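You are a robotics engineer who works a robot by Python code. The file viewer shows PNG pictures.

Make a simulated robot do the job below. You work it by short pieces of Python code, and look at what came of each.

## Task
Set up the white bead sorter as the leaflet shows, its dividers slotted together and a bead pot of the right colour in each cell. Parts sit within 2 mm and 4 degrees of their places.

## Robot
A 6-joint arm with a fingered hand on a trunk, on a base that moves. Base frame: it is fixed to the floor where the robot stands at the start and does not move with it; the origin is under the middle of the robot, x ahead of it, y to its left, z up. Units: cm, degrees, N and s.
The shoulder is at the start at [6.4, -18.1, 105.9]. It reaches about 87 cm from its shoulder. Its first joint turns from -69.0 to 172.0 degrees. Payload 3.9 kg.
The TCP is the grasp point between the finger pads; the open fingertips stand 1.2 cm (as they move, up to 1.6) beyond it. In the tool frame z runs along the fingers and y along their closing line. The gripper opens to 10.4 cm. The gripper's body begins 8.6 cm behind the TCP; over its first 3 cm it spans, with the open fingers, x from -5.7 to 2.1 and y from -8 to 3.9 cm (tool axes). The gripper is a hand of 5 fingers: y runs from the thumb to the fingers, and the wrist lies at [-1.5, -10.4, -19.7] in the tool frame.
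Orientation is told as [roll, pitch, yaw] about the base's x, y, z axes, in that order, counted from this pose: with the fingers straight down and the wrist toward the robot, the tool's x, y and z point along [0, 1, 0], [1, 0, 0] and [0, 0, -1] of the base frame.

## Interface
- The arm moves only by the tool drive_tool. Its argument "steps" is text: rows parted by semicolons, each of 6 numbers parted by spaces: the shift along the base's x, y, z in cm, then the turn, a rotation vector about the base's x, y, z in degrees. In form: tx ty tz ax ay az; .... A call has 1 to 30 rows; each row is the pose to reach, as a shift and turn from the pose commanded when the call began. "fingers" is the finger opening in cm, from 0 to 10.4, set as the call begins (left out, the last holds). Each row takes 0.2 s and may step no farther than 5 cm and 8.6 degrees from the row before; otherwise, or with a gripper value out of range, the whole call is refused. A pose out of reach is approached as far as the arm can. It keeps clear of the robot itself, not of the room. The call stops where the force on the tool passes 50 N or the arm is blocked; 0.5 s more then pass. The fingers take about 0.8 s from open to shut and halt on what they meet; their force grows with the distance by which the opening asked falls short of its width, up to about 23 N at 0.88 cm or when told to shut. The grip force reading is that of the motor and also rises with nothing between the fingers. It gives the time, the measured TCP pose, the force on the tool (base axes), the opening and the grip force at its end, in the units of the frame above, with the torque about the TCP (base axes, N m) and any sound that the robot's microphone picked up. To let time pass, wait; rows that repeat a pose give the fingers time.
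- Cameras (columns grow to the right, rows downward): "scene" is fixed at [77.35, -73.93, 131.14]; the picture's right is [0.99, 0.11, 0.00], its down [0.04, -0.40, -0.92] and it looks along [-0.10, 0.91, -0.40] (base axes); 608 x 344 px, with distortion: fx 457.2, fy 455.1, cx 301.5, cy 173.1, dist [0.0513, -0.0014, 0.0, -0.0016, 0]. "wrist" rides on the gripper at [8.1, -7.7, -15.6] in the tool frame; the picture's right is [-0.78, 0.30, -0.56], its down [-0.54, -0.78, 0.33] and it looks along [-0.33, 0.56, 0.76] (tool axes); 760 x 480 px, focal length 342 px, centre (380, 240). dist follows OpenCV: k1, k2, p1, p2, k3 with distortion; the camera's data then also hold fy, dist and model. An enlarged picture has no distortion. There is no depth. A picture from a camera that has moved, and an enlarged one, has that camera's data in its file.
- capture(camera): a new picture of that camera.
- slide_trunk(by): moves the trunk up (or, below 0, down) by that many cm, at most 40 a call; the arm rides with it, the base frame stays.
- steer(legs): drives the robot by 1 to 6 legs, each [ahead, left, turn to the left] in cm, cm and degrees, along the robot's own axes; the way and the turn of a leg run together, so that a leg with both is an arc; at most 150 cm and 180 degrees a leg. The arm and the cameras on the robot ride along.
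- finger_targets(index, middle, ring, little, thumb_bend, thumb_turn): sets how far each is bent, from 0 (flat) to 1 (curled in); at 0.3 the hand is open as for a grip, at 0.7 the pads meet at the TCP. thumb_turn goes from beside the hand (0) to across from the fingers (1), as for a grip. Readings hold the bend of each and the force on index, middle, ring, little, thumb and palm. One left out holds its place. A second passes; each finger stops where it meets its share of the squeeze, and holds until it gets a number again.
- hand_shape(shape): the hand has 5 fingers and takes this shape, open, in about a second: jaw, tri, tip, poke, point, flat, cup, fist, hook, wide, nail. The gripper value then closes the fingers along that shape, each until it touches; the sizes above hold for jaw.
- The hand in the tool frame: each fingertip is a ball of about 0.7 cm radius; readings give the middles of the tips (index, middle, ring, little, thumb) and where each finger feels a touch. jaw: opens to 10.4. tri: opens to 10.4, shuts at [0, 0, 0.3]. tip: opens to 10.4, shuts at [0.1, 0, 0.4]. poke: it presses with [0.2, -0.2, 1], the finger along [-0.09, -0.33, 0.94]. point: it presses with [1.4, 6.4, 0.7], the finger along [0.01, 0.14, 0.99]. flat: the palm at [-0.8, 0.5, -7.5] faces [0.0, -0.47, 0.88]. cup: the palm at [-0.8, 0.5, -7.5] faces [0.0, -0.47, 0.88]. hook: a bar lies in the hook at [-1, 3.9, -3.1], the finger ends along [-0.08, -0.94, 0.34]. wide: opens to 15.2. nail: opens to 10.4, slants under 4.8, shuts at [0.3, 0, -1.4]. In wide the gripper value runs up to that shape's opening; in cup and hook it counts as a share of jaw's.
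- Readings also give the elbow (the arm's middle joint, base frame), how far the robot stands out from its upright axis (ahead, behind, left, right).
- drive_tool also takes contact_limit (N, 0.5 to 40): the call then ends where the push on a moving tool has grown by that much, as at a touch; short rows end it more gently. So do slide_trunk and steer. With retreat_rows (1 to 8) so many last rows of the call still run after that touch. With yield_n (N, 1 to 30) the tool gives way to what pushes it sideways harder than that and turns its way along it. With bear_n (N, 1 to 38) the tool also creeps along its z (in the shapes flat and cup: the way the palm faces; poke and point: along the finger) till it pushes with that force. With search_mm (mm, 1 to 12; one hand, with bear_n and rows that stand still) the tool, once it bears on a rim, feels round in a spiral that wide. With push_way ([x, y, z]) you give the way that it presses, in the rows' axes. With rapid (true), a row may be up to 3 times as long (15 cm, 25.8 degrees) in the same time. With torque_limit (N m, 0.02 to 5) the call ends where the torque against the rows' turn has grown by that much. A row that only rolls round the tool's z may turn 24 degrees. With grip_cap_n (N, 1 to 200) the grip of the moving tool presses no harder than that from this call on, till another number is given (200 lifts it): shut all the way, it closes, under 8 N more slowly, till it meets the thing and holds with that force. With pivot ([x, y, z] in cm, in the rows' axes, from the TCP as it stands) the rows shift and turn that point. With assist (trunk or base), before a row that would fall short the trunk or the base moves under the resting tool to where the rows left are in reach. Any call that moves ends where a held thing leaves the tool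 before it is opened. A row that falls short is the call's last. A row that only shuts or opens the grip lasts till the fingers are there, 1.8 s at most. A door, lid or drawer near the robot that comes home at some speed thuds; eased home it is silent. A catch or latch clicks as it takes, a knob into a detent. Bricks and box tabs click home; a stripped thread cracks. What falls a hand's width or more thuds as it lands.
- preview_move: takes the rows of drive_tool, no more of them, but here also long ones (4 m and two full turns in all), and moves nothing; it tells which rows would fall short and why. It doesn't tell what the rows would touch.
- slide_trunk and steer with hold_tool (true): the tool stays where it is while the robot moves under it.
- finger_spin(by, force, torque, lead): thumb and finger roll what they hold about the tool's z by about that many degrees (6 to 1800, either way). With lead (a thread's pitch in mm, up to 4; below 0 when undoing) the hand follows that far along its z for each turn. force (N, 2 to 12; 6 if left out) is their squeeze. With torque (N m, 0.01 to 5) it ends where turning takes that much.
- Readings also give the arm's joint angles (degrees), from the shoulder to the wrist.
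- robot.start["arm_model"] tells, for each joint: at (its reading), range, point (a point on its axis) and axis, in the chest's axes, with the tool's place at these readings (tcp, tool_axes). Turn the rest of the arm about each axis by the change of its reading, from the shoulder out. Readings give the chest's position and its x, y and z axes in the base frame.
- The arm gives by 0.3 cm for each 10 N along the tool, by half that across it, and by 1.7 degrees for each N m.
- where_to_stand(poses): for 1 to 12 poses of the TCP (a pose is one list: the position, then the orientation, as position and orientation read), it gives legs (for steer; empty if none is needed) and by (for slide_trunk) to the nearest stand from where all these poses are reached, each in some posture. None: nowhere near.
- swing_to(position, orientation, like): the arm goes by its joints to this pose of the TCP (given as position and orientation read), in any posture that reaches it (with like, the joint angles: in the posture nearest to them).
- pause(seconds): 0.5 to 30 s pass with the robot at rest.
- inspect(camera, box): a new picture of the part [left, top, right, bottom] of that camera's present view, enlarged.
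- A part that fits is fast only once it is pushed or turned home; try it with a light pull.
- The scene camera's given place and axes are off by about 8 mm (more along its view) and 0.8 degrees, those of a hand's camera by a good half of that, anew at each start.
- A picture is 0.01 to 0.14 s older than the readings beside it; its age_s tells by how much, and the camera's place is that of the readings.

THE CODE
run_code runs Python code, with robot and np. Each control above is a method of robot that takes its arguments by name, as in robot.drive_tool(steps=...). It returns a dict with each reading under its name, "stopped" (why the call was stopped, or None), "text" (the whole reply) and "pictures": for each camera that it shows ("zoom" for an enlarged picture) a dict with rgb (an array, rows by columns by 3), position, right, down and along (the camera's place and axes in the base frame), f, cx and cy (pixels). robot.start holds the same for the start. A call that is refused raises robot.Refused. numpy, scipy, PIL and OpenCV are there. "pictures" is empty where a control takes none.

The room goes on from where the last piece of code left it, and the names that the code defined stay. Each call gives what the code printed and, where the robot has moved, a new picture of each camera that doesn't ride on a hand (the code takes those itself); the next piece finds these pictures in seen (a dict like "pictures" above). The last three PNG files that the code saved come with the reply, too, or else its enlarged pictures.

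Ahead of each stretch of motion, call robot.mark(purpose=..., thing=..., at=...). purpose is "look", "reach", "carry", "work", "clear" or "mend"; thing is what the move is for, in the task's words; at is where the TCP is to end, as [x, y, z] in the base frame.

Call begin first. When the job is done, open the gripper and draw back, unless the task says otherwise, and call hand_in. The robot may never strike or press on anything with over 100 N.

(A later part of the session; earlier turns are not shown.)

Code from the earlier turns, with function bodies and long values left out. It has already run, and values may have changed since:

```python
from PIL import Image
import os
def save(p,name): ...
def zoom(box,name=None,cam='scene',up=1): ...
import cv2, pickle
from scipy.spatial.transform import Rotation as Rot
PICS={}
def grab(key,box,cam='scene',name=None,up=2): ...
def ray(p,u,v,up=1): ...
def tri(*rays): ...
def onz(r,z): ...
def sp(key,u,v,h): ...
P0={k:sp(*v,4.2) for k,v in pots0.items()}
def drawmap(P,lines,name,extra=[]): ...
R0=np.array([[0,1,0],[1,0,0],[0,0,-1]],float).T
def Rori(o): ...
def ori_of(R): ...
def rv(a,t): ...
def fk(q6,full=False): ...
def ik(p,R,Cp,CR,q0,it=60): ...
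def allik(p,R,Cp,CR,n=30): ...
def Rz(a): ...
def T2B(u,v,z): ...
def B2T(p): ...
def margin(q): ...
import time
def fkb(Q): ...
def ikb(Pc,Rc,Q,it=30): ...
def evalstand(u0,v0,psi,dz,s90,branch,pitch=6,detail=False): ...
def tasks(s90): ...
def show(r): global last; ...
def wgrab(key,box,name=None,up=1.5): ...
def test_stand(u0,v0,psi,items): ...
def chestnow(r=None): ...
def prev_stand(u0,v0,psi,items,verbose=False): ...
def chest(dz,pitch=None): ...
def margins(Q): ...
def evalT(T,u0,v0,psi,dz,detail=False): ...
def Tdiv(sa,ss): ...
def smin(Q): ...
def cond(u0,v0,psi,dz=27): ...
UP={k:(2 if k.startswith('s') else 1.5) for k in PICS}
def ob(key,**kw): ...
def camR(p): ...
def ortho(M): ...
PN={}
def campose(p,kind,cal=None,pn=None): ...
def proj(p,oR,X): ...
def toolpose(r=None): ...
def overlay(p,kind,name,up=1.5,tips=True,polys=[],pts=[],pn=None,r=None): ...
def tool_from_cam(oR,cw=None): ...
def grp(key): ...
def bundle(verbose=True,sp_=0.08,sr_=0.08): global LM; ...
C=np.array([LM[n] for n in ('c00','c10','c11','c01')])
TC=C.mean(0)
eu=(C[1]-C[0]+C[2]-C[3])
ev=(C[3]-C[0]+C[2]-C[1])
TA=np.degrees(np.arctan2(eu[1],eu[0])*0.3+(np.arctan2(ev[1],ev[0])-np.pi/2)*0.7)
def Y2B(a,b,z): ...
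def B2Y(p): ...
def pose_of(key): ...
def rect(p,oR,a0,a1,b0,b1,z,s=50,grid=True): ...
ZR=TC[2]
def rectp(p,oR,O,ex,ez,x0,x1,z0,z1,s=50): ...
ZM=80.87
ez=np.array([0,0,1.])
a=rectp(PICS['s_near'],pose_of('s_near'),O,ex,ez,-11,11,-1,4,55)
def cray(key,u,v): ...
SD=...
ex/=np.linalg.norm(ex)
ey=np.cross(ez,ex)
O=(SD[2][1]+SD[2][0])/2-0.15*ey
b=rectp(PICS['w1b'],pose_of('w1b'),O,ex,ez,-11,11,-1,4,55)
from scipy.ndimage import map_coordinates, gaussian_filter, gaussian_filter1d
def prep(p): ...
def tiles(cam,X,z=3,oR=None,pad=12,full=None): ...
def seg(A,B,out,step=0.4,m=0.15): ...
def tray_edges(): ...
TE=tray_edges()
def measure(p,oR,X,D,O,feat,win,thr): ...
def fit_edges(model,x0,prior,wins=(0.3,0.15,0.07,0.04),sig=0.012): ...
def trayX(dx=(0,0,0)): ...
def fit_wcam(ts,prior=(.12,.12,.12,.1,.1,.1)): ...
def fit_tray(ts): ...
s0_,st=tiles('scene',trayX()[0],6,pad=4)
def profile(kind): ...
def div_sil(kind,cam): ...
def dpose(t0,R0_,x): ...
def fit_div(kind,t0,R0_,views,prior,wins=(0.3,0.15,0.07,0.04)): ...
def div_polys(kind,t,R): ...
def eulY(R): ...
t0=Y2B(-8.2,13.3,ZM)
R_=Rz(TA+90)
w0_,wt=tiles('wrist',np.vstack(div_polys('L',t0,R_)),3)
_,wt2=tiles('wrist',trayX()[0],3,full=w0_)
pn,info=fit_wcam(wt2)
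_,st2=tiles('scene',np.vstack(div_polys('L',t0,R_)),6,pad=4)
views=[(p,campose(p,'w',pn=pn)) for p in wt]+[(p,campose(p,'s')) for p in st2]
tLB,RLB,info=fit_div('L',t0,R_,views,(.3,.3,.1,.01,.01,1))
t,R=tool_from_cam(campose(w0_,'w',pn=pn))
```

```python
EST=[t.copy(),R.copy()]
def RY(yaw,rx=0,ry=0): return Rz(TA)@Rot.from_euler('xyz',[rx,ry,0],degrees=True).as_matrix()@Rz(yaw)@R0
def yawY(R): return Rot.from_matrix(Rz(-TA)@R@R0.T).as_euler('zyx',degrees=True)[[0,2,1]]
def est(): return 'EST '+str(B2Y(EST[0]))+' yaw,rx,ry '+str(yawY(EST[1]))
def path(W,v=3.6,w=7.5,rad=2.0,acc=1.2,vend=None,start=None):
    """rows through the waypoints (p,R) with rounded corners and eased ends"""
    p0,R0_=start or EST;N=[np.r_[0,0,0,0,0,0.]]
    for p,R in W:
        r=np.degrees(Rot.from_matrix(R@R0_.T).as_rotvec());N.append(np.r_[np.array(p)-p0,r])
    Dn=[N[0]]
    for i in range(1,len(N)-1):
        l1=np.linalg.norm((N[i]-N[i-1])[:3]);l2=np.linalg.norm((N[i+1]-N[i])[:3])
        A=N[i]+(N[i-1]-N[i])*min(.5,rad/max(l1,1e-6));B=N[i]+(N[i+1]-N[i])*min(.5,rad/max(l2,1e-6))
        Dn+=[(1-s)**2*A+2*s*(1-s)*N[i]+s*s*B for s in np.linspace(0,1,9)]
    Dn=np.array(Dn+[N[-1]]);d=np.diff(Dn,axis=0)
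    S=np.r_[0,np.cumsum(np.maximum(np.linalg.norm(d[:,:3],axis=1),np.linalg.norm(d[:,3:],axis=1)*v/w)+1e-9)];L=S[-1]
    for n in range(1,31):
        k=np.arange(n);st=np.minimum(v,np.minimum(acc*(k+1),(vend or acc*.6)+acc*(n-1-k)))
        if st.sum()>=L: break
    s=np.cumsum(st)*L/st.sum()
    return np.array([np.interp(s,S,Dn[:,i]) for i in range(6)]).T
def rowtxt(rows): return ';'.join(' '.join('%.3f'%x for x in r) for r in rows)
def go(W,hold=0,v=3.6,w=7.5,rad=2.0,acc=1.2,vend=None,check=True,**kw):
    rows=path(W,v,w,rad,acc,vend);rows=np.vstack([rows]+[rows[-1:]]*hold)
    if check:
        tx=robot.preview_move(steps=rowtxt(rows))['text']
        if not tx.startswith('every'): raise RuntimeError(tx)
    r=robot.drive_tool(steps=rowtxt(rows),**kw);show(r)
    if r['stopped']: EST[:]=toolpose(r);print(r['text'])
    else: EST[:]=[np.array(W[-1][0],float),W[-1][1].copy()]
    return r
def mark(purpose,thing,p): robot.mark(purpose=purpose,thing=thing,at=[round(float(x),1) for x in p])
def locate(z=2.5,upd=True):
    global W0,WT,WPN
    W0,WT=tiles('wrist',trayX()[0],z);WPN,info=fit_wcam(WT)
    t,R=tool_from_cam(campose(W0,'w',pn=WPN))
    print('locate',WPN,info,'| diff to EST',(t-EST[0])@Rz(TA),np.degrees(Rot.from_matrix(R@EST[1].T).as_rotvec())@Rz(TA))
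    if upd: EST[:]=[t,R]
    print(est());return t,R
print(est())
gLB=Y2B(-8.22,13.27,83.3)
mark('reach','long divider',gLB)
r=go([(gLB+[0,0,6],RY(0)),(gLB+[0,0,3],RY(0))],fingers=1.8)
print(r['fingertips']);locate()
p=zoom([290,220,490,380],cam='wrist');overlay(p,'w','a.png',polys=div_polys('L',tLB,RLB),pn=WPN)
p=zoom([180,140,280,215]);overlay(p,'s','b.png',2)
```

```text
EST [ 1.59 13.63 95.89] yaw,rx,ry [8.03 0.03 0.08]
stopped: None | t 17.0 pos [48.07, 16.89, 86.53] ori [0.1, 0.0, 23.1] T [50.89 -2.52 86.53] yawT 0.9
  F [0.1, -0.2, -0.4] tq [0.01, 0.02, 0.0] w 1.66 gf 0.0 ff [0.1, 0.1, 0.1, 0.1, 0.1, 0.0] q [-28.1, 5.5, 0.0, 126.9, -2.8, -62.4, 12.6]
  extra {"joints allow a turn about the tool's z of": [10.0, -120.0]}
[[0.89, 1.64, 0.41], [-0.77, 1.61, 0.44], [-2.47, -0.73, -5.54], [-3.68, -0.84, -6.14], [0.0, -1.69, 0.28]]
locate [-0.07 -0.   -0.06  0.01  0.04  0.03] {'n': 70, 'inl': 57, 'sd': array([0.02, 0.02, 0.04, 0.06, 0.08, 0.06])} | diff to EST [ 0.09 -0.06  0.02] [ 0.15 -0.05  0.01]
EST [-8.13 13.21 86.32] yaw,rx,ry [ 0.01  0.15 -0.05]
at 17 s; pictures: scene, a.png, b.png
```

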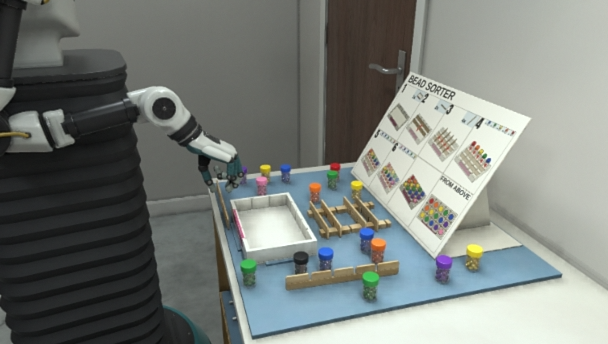

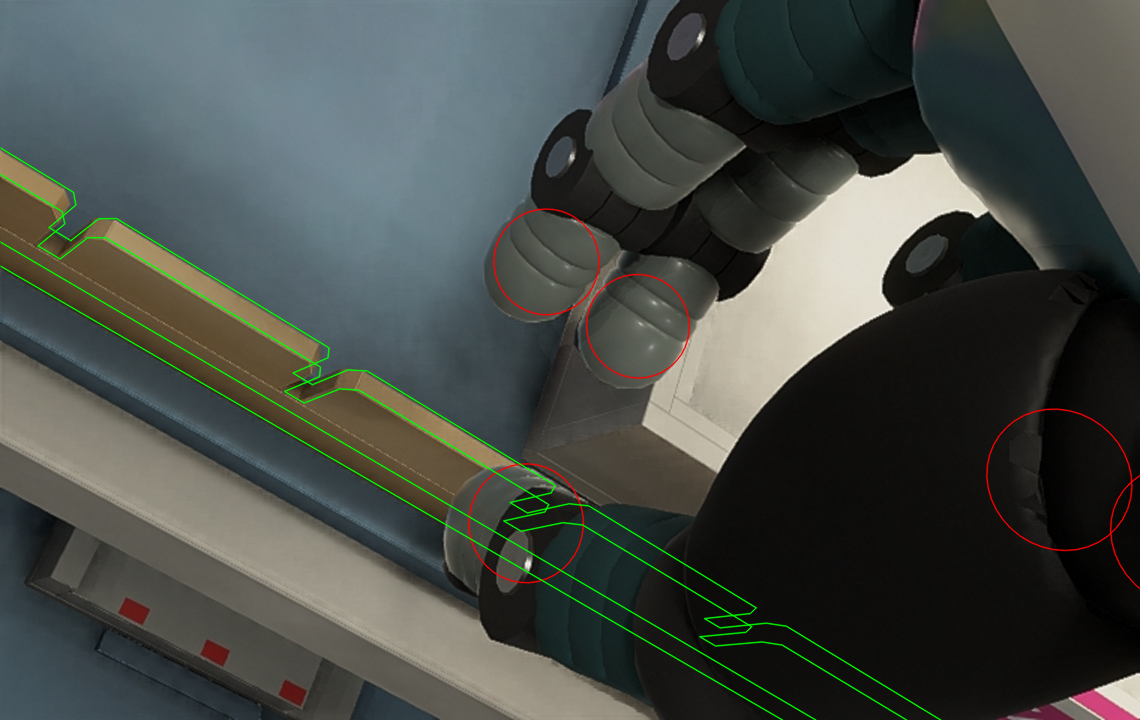

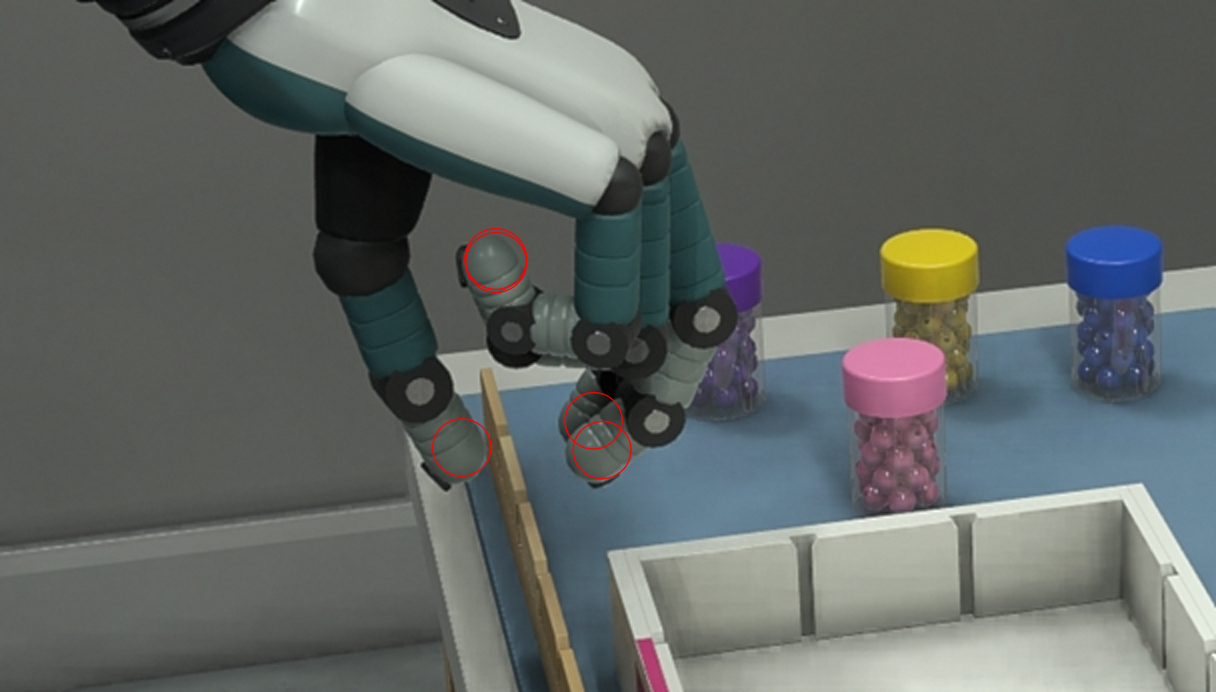

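```python
def pray(p,oR,u,v,up):
    u=(u+.5)/up-.5;v=(v+.5)/up-.5;d=oR[1]@np.array([(u-p['cx'])/p['f'],(v-p['cy'])/p['f'],1]);return oR[0],d/np.linalg.norm(d)
def tool_pt(p,kind,u,v,up,x,pn=None):
    o,d=pray(p,campose(p,kind,pn=pn),u,v,up);o=EST[1].T@(o-EST[0]);d=EST[1].T@d;return o+d*(x-o[0])/d[0]
for n,uv,x in [('mid tip',(598,452),-0.77),('mid DIP',(657,420),-1.55),('mid PIP',(706,319),-1.7),('ring PIP',(640,350),-3.4),('little PIP',(599,343),-4.9),('little DIP',(511,331),-4.6),('th tip',(459,452),0),('th IP',(420,391),-0.8),('th MCP',(361,260),0),('th nail',(432,475),0)]:
    print(n,tool_pt(p,'s',*uv,2,x))
gLB=Y2B(-8.22,13.27,83.3)
mark('reach','long divider',gLB)
r=go([(gLB,RY(0))],v=1.5,acc=0.8,contact_limit=6)
def grip(w,cap=None,n=1):
    kw={} if cap is None else dict(grip_cap_n=cap)
    r=robot.drive_tool(steps=';'.join(['0 0 0 0 0 0']*n),fingers=w,**kw);show(r);print('  tips',r['fingertips']);return r
if not r['stopped']:
    r=grip(0,12);print(r['text'])
locate()
p=zoom([290,220,490,380],cam='wrist');overlay(p,'w','a.png',polys=div_polys('L',tLB,RLB),pn=WPN)
p=zoom([180,150,280,225]);overlay(p,'s','b.png',2)
```

```text
mid tip [-0.77  1.58  0.29]
mid DIP [-1.55  2.97 -0.75]
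mid PIP [-1.7   4.28 -3.33]
ring PIP [-3.4   2.45 -3.49]
little PIP [-4.9   1.34 -4.47]
little DIP [-4.6  -0.62 -4.89]
th tip [ 0.   -1.7   0.21]
th IP [-0.8  -2.55 -1.91]
th MCP [ 0.   -3.6  -5.13]
th nail [ 0.   -2.39  0.74]
stopped: None | t 18.8 pos [47.84, 16.88, 83.37] ori [0.1, 0.0, 23.1] T [50.67 -2.45 83.37] yawT 0.9
  F [0.2, 0.5, -0.4] tq [-0.03, 0.0, 0.0] w 1.66 gf 0.1 ff [0.0, 0.0, 0.0, 0.0, 0.1, 0.0] q [-28.2, 4.5, 0.0, 121.2, -3.5, -56.6, 12.4]
  extra {"joints allow a turn about the tool's z of": [0.0, -130.0]}
stopped: None | t 20.0 pos [47.87, 16.98, 83.43] ori [0.1, 0.0, 23.1] T [50.74 -2.37 83.43] yawT 0.9
  F [0.6, -0.9, -0.4] tq [0.01, -0.01, 0.02] w 0.04 gf 11.8 ff [4.9, 5.2, 0.0, 0.1, 10.0, 0.0] q [-28.2, 4.5, 0.0, 121.3, -3.5, -56.7, 12.4]
  extra {'mean force': [0.21, 0.09, 0.11], 'touch': [[0.97, 0.04, 0.4], [-1.01, -0.04, 0.29], None, None, [0.06, -0.19, 0.21]], "joints allow a turn about the tool's z of": [0.0, -130.0]}
  tips [[0.94, 0.62, 0.44], [-0.91, 0.5, 0.44], [-2.51, -0.68, -5.91], [-3.59, -0.83, -6.42], [-0.08, -0.62, 0.19]]
time_s: 20.0
position: [47.87, 16.98, 83.43]
orientation: [0.1, 0.0, 23.1]
ft_force: [0.6, -0.9, -0.4]
mean force: [0.21, 0.09, 0.11]
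torque: [0.01, -0.01, 0.02]
gripper_width: 0.04
gripper_force: 11.8
shape: tri
bend: [0.7, 0.71, 0.97, 0.98, 0.69, 1.0]
finger forces: [4.9, 5.2, 0.0, 0.1, 10.0, 0.0]
fingertips: [[0.94, 0.62, 0.44], [-0.91, 0.5, 0.44], [-2.51, -0.68, -5.91], [-3.59, -0.83, -6.42], [-0.08, -0.62, 0.19]]
touch: [[0.97, 0.04, 0.4], [-1.01, -0.04, 0.29], -, -, [0.06, -0.19, 0.21]]
joint angles: [-28.2, 4.5, 0.0, 121.3, -3.5, -56.7, 12.4]
elbow: [9.96, 0.39, 103.7]
joints allow a turn about the tool's z of: [0.0, -130.0]
trunk travel left (down, up): [-44.5, 1.2]
robot x, y, heading: [9.56, 23.67, 30.9]
stands out: [33.7, 31.8, 28.4, 32.5]
chest position: [7.14, 22.29, 134.19]
chest axes: [[0.8577, 0.5142, 0.0002], [-0.5142, 0.8577, 0.0022], [0.001, -0.002, 1.0]]
locate [-0.02  0.06 -0.07  0.03  0.01 -0.01] {'n': 72, 'inl': 58, 'sd': array([0.04, 0.02, 0.04, 0.09, 0.08, 0.07])} | diff to EST [ 0.08  0.01 -0.07] [ 0.12  0.03 -0.04]
EST [-8.14 13.28 83.23] yaw,rx,ry [-0.04  0.12  0.03]
at 20 s; pictures: scene, a.png, b.png
```

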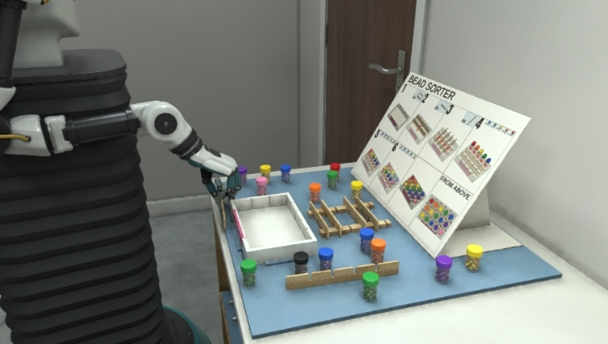

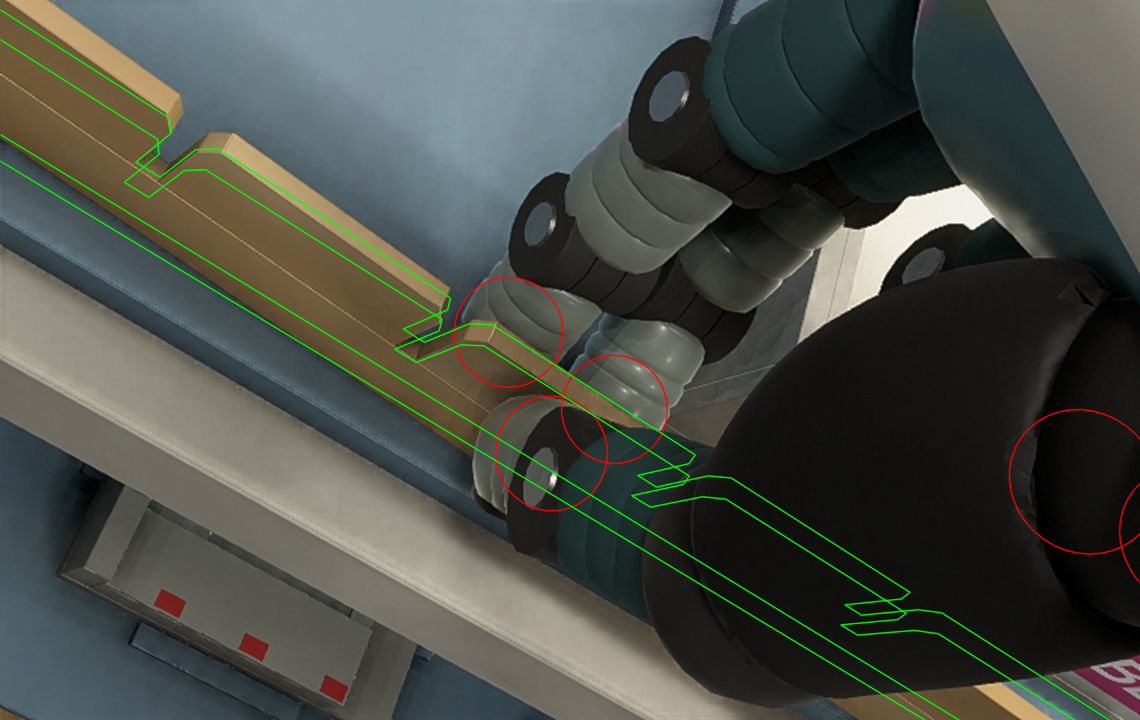

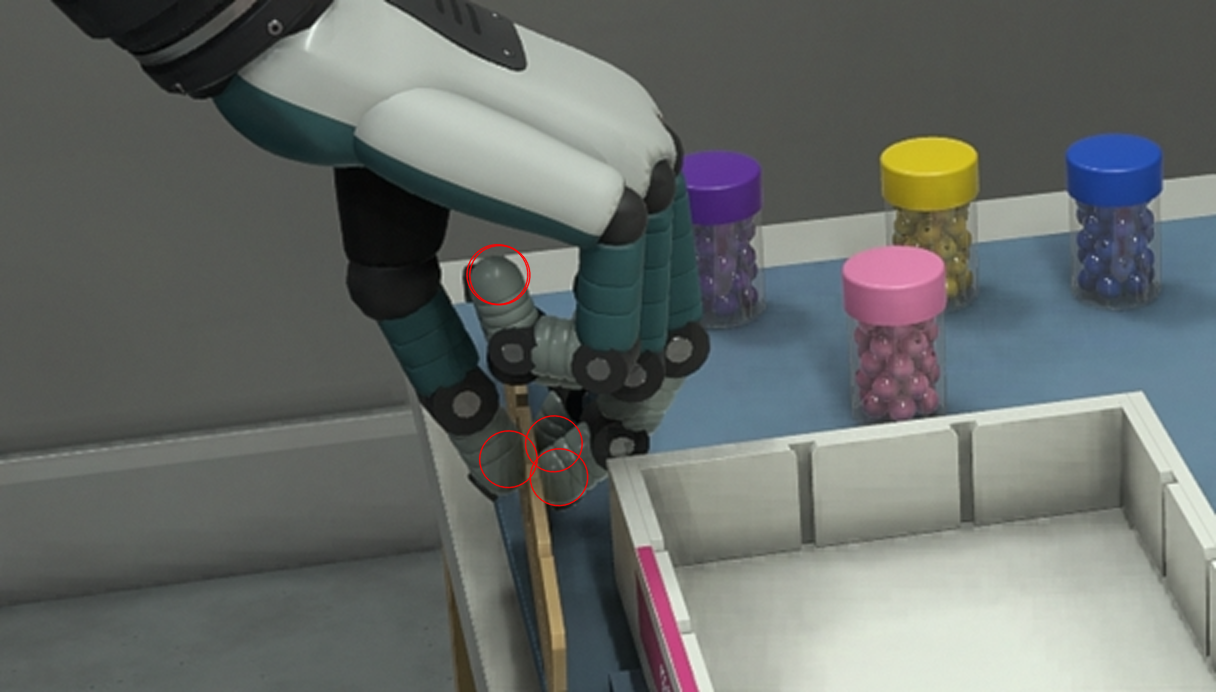

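```python
def held_fit(kind,t0,R0_,prior=(.3,.3,.3,5,3,3),wins=(0.6,0.3,0.15,0.07,0.04),scene=True,pic=True,z=3):
    X=np.vstack([seg_[0] for a,b in zip(profile(kind),np.roll(profile(kind),-1,0)) for seg_ in seg((a[0],0,a[1]),(b[0],0,b[1]),(0,0,0),1,0)])@R0_.T+t0
    _,wt=tiles('wrist',X,z,full=W0,pad=20);views=[(p,campose(p,'w',pn=WPN)) for p in wt]
    st=[]
    if scene: _,st=tiles('scene',X,6,pad=5);views+=[(p,campose(p,'s')) for p in st]
    t,R,info=fit_div(kind,t0,R0_,views,prior,wins)
    Lh=10.25 if kind=='L' else 6.25
    print('divider',B2Y(t),'rx,ry,yaw',eulY(R),info,'\n  foot ends',B2Y(t+R[:,0]*Lh),B2Y(t-R[:,0]*Lh))
    if pic:
        ims=[]
        for p,k in [(q,'w') for q in wt]+[(q,'s') for q in st]:
            overlay(p,k,'t.png',1 if k=='w' else 1.25,tips=False,polys=div_polys(kind,t,R),pn=WPN if k=='w' else None);im=np.zeros((480,760,3),np.uint8);q=np.array(Image.open('t.png'));im[:q.shape[0],:q.shape[1]]=q[:480,:760];ims.append(im)
        if len(ims)%2: ims.append(ims[0]*0)
        os.remove('t.png');Image.fromarray(np.vstack([np.hstack(ims[i:i+2]) for i in range(0,len(ims),2)])).save('a.png')
    return t,R
def in_hand(t,R): return EST[1].T@(t-EST[0]),EST[1].T@R
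def held_now(H): return EST[0]+EST[1]@H[0],EST[1]@H[1]
def tool_for(H,t,R): Rt=R@H[1].T;return t-Rt@H[0],Rt
t,R=held_fit('L',Y2B(-8.16,13.27,ZM+.03),Rz(TA+87.5),prior=(.1,.3,.1,5,1,3),pic=False)
H=in_hand(t,R);print(H[0],np.degrees(Rot.from_matrix(H[1]@(R0.T@Rz(90)).T).as_rotvec()))
```

```text
divider [-8.42 13.18 81.17] rx,ry,yaw [ 2.62  0.88 86.55] {'n': 316, 'inl': 275, 'sd': array([0.01, 0.  , 0.01, 0.09, 0.09, 0.04])} 
  foot ends [-7.8  23.41 81.01] [-9.04  2.95 81.33]
[-0.11 -0.28  2.06] [ 2.62 -0.92  3.43]
at 20 s; pictures: 255_zoom.png, 257_zoom.png, 258_zoom.png
```

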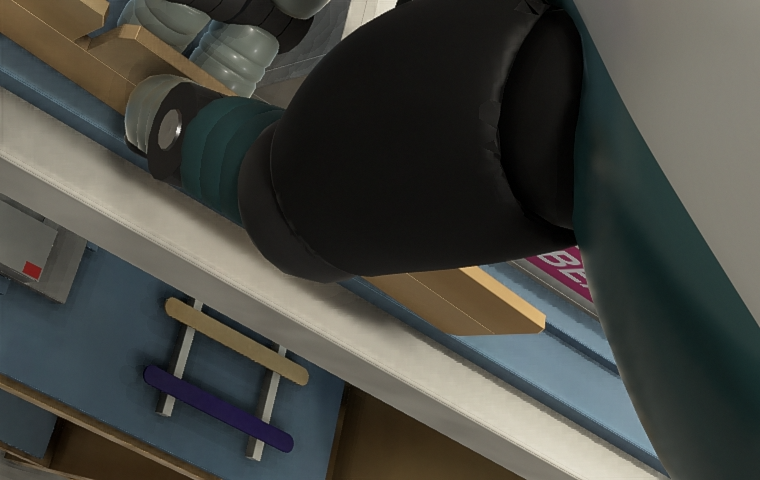

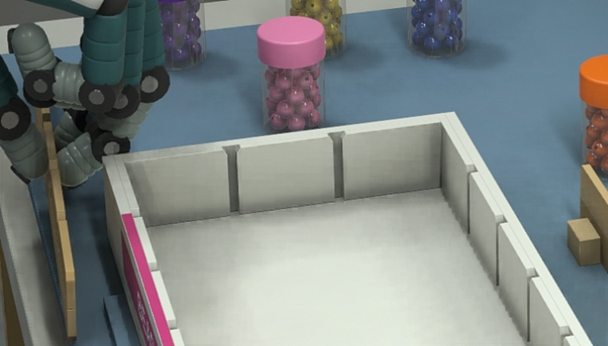

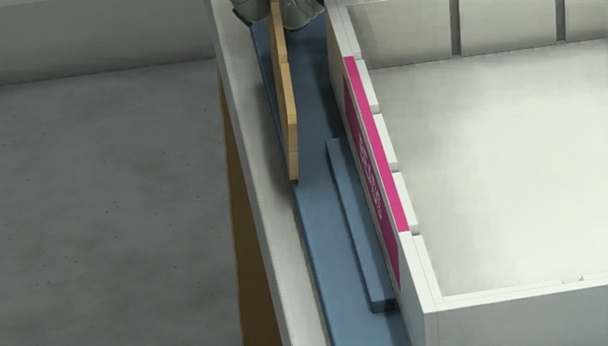

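```python
tg=tool_for(H,Y2B(2,0,ZR+1.0),Rz(TA+90));print(B2Y(tg[0]),yawY(tg[1]))
mark('carry','long divider',tg[0]-[0,0,3.9])
up=(EST[0]+Rz(TA)@np.array([0.3,-0.5,5.6]),EST[1])
r=go([up,(tg[0]+[0,0,1.3],tg[1]),tg],v=3.0,rad=1.5)
print(r['fingertips'],r.get('touch'));locate()
t,R=held_fit('L',*held_now(H));H=in_hand(t,R);print(H[0])
```

```text
[ 2.18  0.09 87.24] [ 3.46  1.   -2.59]
stopped: None | t 22.4 pos [62.6, 8.71, 87.24] ori [0.5, -2.4, 26.3] T [ 61.25 -15.59  87.24] yawT 4.1
  F [0.5, -0.4, -0.6] tq [0.04, 0.03, 0.0] w 0.04 gf 11.3 ff [5.2, 5.5, 0.0, 0.1, 10.8, 0.0] q [-20.9, 42.3, 0.0, 110.4, 23.9, -47.6, 24.8]
  extra {'touch': [[0.81, 0.12, 0.3], [-0.92, 0.09, 0.33], None, None, [-0.01, -0.23, 0.29]], "joints allow a turn about the tool's z of": [120.0, -120.0]}
[[0.94, 0.62, 0.44], [-0.91, 0.5, 0.44], [-2.49, -0.29, -6.53], [-3.74, -0.56, -7.1], [-0.08, -0.62, 0.19]] [[0.81, 0.12, 0.3], [-0.92, 0.09, 0.33], None, None, [-0.01, -0.23, 0.29]]
locate [-0.11  0.08 -0.11  0.01  0.06 -0.03] {'n': 246, 'inl': 240, 'sd': array([0.01, 0.  , 0.01, 0.03, 0.08, 0.02])} | diff to EST [-0.05  0.04  0.06] [-0.42  0.27  0.06]
EST [ 2.13  0.12 87.3 ] yaw,rx,ry [ 3.51  0.59 -2.32]
divider [ 2.18  0.09 84.83] rx,ry,yaw [ 1.21  0.97 90.3 ] {'n': 331, 'inl': 232, 'sd': array([0.01, 0.01, 0.02, 0.1 , 0.09, 0.05])} 
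  foot ends [ 2.12 10.34 84.66] [  2.23 -10.16  85.  ]
[-0.06 -0.06  2.47]
at 22 s; pictures: scene, a.png
```

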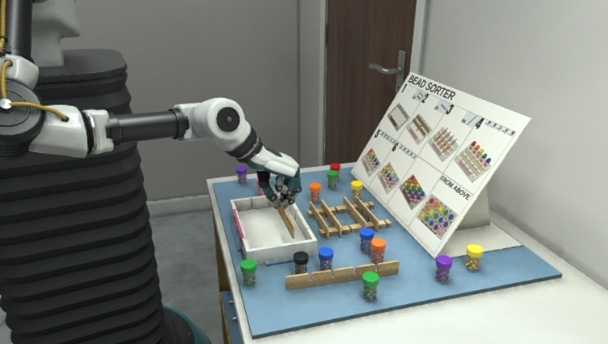

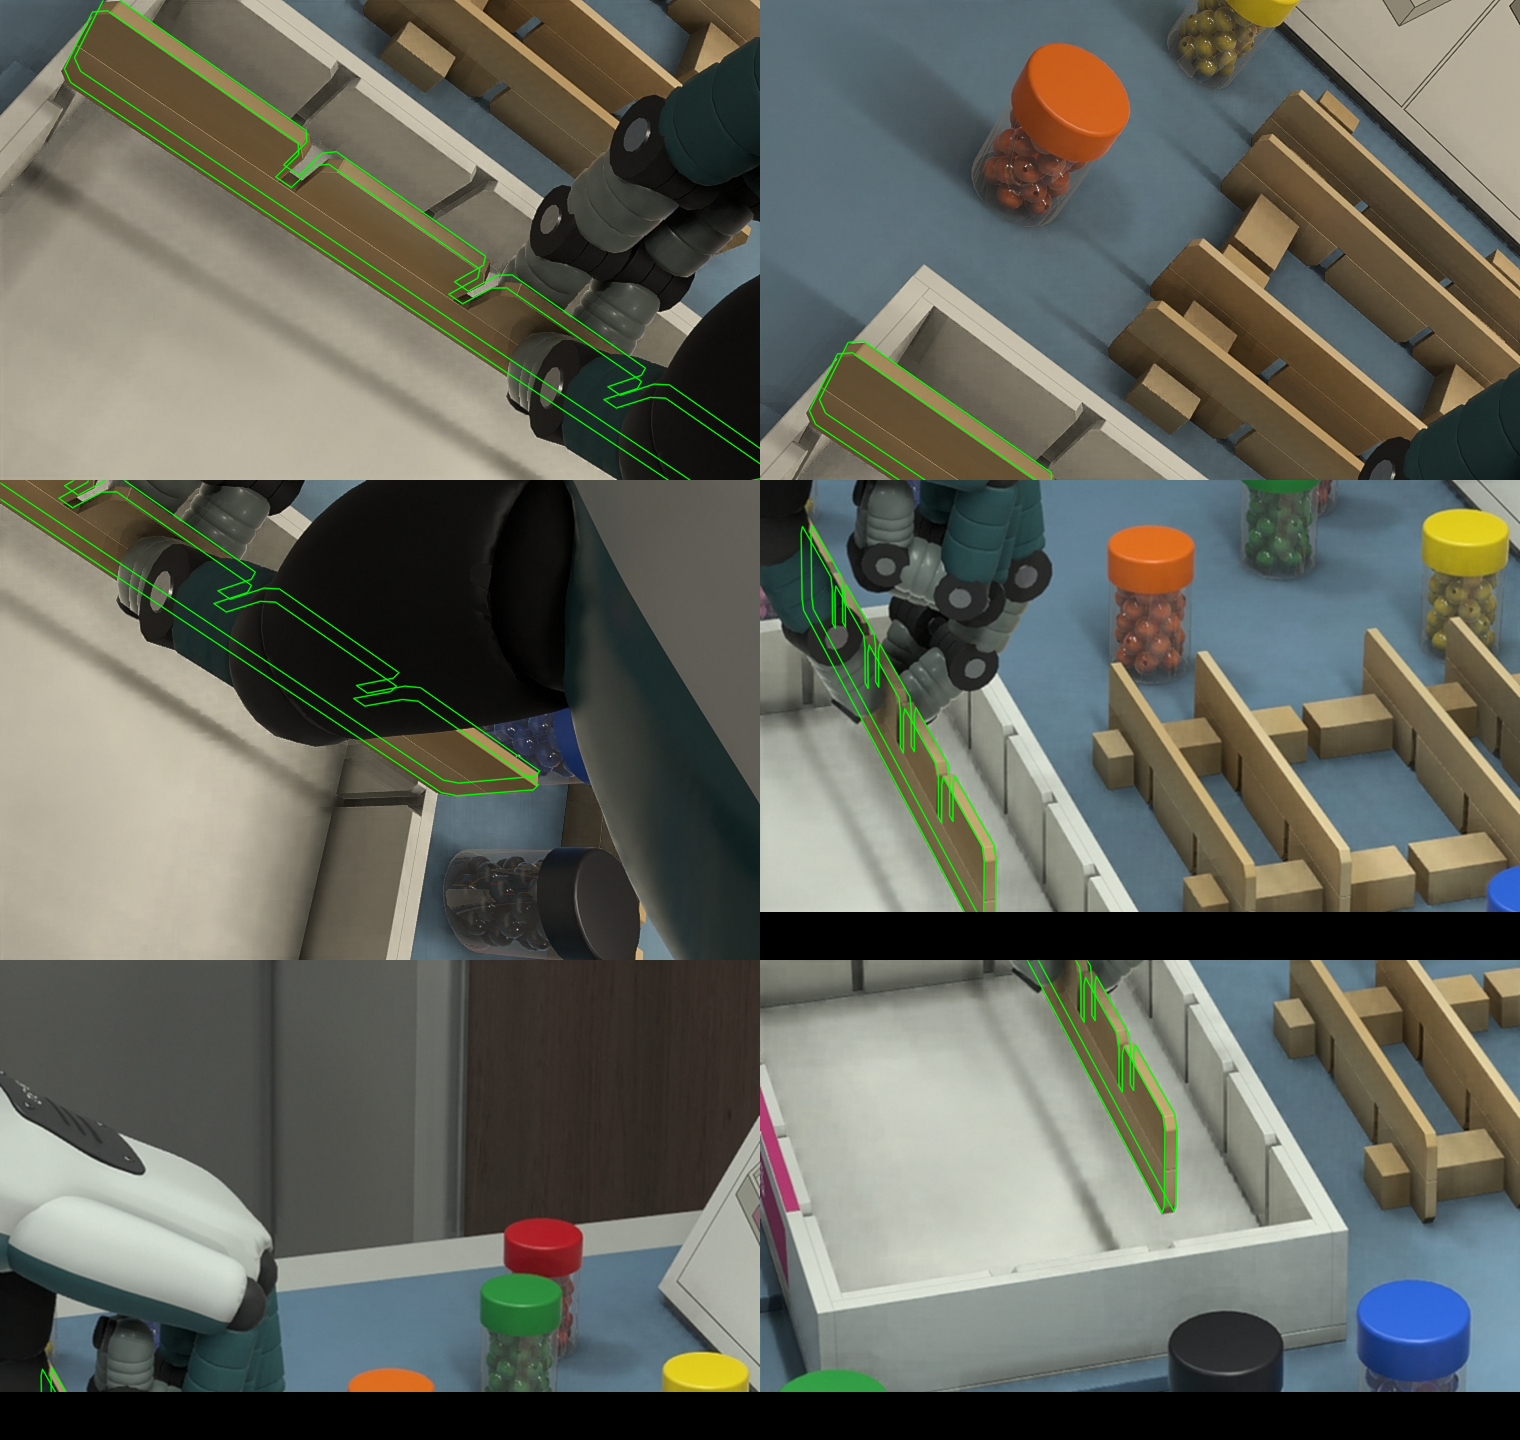

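```python
def div_sil(kind,cam):
    P=profile(kind);E=[];N=len(P);nr=[]
    for i in range(N): d=P[(i+1)%N]-P[i];nr.append(np.array([d[1],0,-d[0]])/np.linalg.norm(d))
    fr=[nr[i]@(cam-[P[i][0],0,P[i][1]])>0 for i in range(N)]
    for i in range(N):
        A,B=P[i],P[(i+1)%N];long_=abs(A[0]-B[0])>1
        for s in (1,-1):
            fs=s*cam[1]>0.15
            if fs!=fr[i]: E+=seg((A[0],s*.15,A[1]),(B[0],s*.15,B[1]),nr[i] if fs else (0,s,0),0.5 if long_ else 0.1,0.09)
        if fr[i]!=fr[i-1]: E+=seg((A[0],-.15,A[1]),(A[0],.15,A[1]),nr[i] if not fr[i] else nr[i-1],0.06,0.09)
    X,D,O=[np.array(x) for x in zip(*E)];keep=np.ones(len(X),bool);cnt=(P*100).astype(np.float32).reshape(-1,1,2)
    for i in range(len(X)):
        d=X[i]-cam;n=np.cross(d,D[i]);n/=np.linalg.norm(n);n*=np.sign(n@O[i]);q=X[i]+0.06*n
        for y in (-.15,0,.15):
            h=q+d*(y-q[1])/d[1]
            if cv2.pointPolygonTest(cnt,(float(h[0]*100),float(h[2]*100)),False)>0: keep[i]=False
    return X[keep],D[keep],O[keep]
def div_views(kind,t0,R0_,z=3.5):
    X=np.vstack([s_[0] for a,b in zip(profile(kind),np.roll(profile(kind),-1,0)) for s_ in seg((a[0],0,a[1]),(b[0],0,b[1]),(0,0,0),1,0)])@R0_.T+t0
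    _,wt=tiles('wrist',X,z,full=W0,pad=14);_,st=tiles('scene',X,6,pad=4)
    return [(p,campose(p,'w',pn=WPN)) for p in wt],[(p,campose(p,'s')) for p in st]
def sheet(views,polys,name='a.png',maxn=4):
    ims=[]
    for p,oR in views[:maxn]:
        im=np.asarray(p['rgb']).astype(np.uint8);up=760/im.shape[1];im=cv2.resize(im,None,fx=up,fy=up,interpolation=cv2.INTER_CUBIC)
        for L in polys:
            L=np.array(L);Ld=np.vstack([np.linspace(a,b,max(2,int(np.linalg.norm(b-a)/0.12))) for a,b in zip(L[:-1],L[1:])])
            for u,v in (proj(p,oR,Ld)+.5)*up-.5:
                if 0<=u<759 and 0<=v<im.shape[0]-1: cv2.circle(im,(int(u*16),int(v*16)),10,(0,255,0),-1,cv2.LINE_AA,4)
        q=np.zeros((480,760,3),np.uint8);q[:im.shape[0]]=im[:480];ims.append(q)
    if len(ims)%2: ims.append(ims[0]*0)
    Image.fromarray(np.vstack([np.hstack(ims[i:i+2]) for i in range(0,len(ims),2)])).save(name)
def rep(kind,t,R,info=''):
    Lh=10.25 if kind=='L' else 6.25
    print('divider',B2Y(t),'rx,ry,yaw',eulY(R),info,'\n  foot ends',B2Y(t+R[:,0]*Lh),B2Y(t-R[:,0]*Lh))
wv,sv=div_views('L',t,R)
for nm,vs in [('wrist',wv),('both',wv+sv),('scene',sv)]:
    for t0,R_ in [(t,R),(Y2B(2,0,85.2),Rz(TA+90))]:
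        a=fit_div('L',t0,R_,vs,(.3,.3,.3,3,2,2),(0.25,0.15,0.08,0.05,0.04));print(nm);rep('L',*a)
        if nm=='wrist': tw,Rw=a[:2]
sheet(wv+sv[-1:],div_polys('L',tw,Rw))
```

```text
wrist
divider [ 2.02  0.06 85.01] rx,ry,yaw [ 1.73 -0.85 91.25] {'n': 198, 'inl': 167, 'sd': array([0.  , 0.01, 0.01, 0.14, 0.08, 0.04])} 
  foot ends [ 1.8  10.31 85.16] [  2.24 -10.18  84.85]
wrist
divider [ 2.02  0.06 85.01] rx,ry,yaw [ 1.73 -0.85 91.25] {'n': 198, 'inl': 169, 'sd': array([0.  , 0.01, 0.01, 0.14, 0.08, 0.04])} 
  foot ends [ 1.79 10.31 85.16] [  2.24 -10.18  84.85]
both
divider [ 2.02  0.04 85.09] rx,ry,yaw [ 1.23 -0.05 91.06] {'n': 350, 'inl': 213, 'sd': array([0.  , 0.01, 0.01, 0.13, 0.07, 0.03])} 
  foot ends [ 1.83 10.29 85.1 ] [  2.21 -10.21  85.08]
both
divider [ 2.02  0.04 85.09] rx,ry,yaw [ 1.22 -0.07 91.06] {'n': 350, 'inl': 211, 'sd': array([0.  , 0.01, 0.01, 0.13, 0.07, 0.03])} 
  foot ends [ 1.83 10.29 85.11] [  2.21 -10.21  85.08]
scene
divider [ 2.18  0.15 84.8 ] rx,ry,yaw [ 1.3   0.99 90.3 ] {'n': 168, 'inl': 141, 'sd': array([0.23, 0.06, 0.12, 0.15, 0.14, 0.07])} 
  foot ends [ 2.13 10.39 84.63] [  2.24 -10.1   84.98]
scene
divider [ 2.03  0.   85.15] rx,ry,yaw [ 1.02 -0.34 90.91] {'n': 160, 'inl': 145, 'sd': array([0.23, 0.05, 0.12, 0.14, 0.16, 0.07])} 
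  foot ends [ 1.87 10.25 85.21] [  2.2  -10.25  85.09]
at 22 s; pictures: a.png
```

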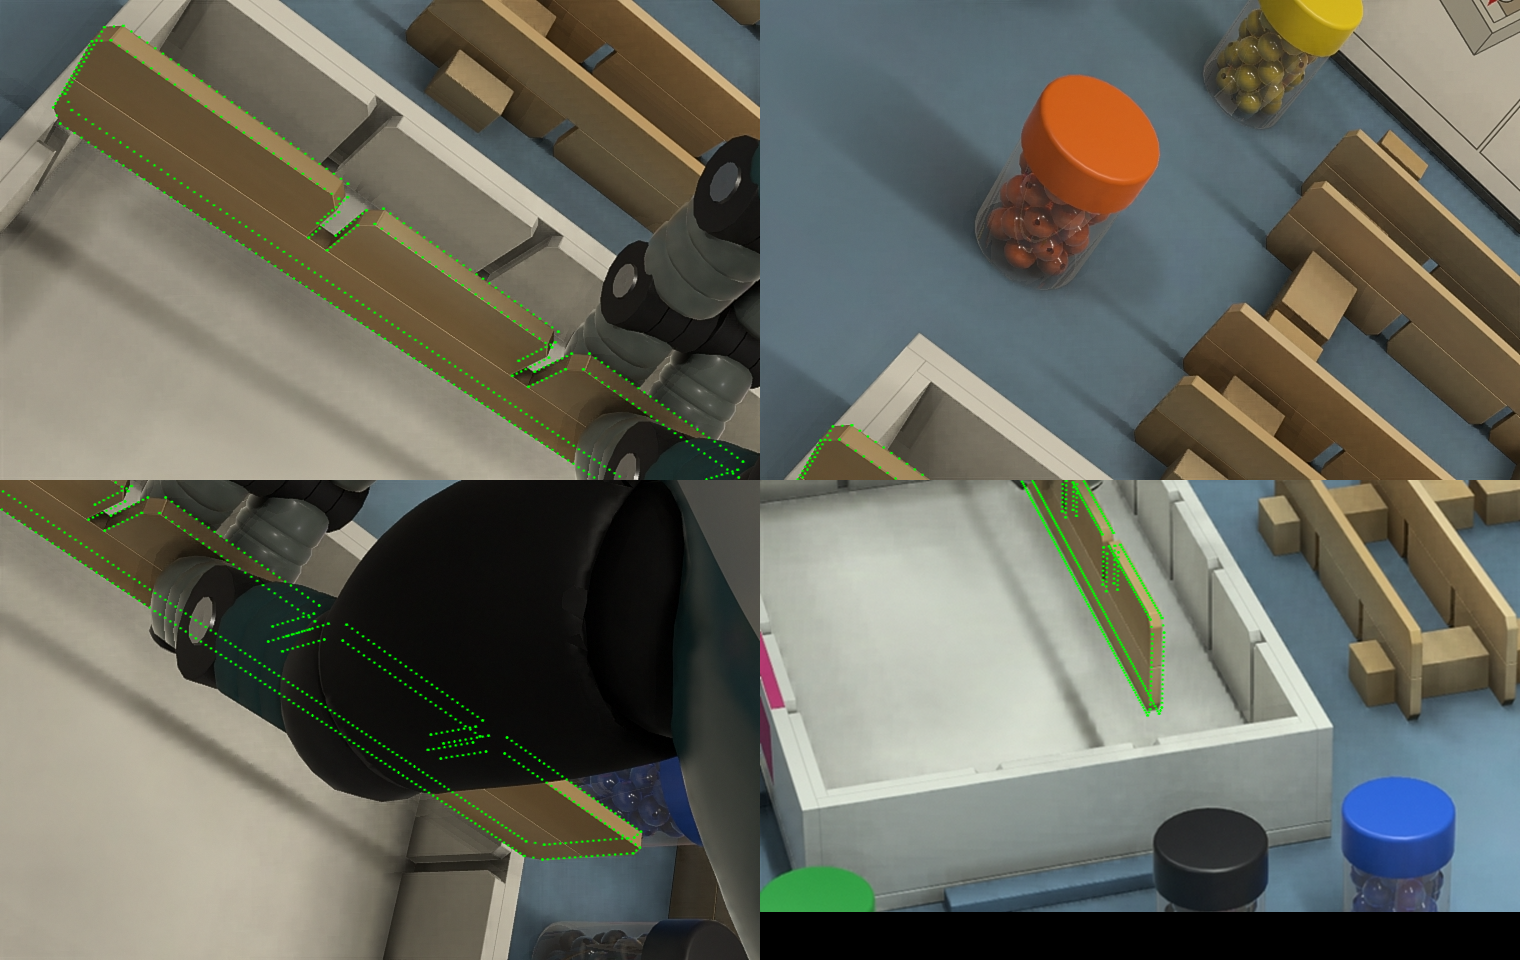

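```python
o=B2Y(pose_of('w0a')[0]);ZF=o[2]+(ZR-o[2])*(6-o[0])/(3.48-o[0]);print('floor',ZF,ZR-ZF)
t=Y2B(2.02,0.05,85.06);R=Rz(TA)@Rot.from_euler('xyz',[1.4,-0.4,91.15],degrees=True).as_matrix()
H=in_hand(t,R)
tg=tool_for(H,Y2B(2,0,ZR+0.25),Rz(TA+90))
mark('carry','long divider',tg[0]-[0,0,3.1])
r=go([tg],v=0.5,w=1,acc=0.3,contact_limit=3)
locate()
wv,sv=div_views('L',*held_now(H))
for nm,vs in [('wrist',wv),('both',wv+sv)]:
    a=fit_div('L',*held_now(H),vs,(.3,.3,.3,3,2,2),(0.25,0.15,0.08,0.05,0.04));print(nm);rep('L',*a)
    if nm=='wrist': tw,Rw=a[:2]
def ends_pic(pts,name='b.png'):
    ims=[]
    for X in pts:
        u,v=proj(W0,campose(W0,'w',pn=WPN),X);p=robot.inspect(camera='wrist',box=[int(u-45),int(v-28),int(u+45),int(v+28)])['pictures']['zoom'];ims.append(p['rgb'])
    Image.fromarray(np.hstack(ims).astype(np.uint8)).save(name)
sheet(wv+sv[-1:],div_polys('L',tw,Rw));ends_pic([Y2B(2,10,ZR+.5),Y2B(2,-10,ZR+.5)])
```

```text
floor 81.41118151317114 2.7566289436472573
stopped: None | t 23.3 pos [62.52, 8.6, 86.77] ori [0.0, -3.9, 25.5] T [ 61.13 -15.66  86.77] yawT 3.3
  F [1.0, 0.7, 0.8] tq [0.01, 0.02, 0.0] w 0.04 gf 11.9 ff [5.1, 5.5, 0.0, 0.1, 10.7, 0.0] q [-21.5, 40.4, 0.0, 109.6, 20.7, -45.7, 25.8]
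  extra {'touch': [[0.98, 0.11, 0.33], [-0.88, 0.12, 0.28], None, None, [0.02, -0.22, 0.22]], "joints allow a turn about the tool's z of": [120.0, -120.0]}
locate [-0.07  0.06 -0.02 -0.07  0.04 -0.04] {'n': 247, 'inl': 238, 'sd': array([0.01, 0.  , 0.01, 0.03, 0.08, 0.02])} | diff to EST [-0.04  0.03  0.01] [ 0.14 -0.01  0.13]
EST [ 2.01  0.12 86.67] yaw,rx,ry [ 2.49  0.29 -3.74]
wrist
divider [ 1.96  0.04 84.37] rx,ry,yaw [ 0.36 -0.54 90.24] {'n': 202, 'inl': 169, 'sd': array([0.  , 0.01, 0.01, 0.14, 0.07, 0.04])} 
  foot ends [ 1.92 10.29 84.47] [  2.   -10.2   84.28]
both
divider [ 1.96  0.03 84.42] rx,ry,yaw [-0.35  0.   89.91] {'n': 353, 'inl': 271, 'sd': array([0.  , 0.01, 0.01, 0.11, 0.07, 0.03])} 
  foot ends [ 1.97 10.28 84.42] [  1.94 -10.22  84.42]
at 23 s; pictures: scene, a.png, b.png
```

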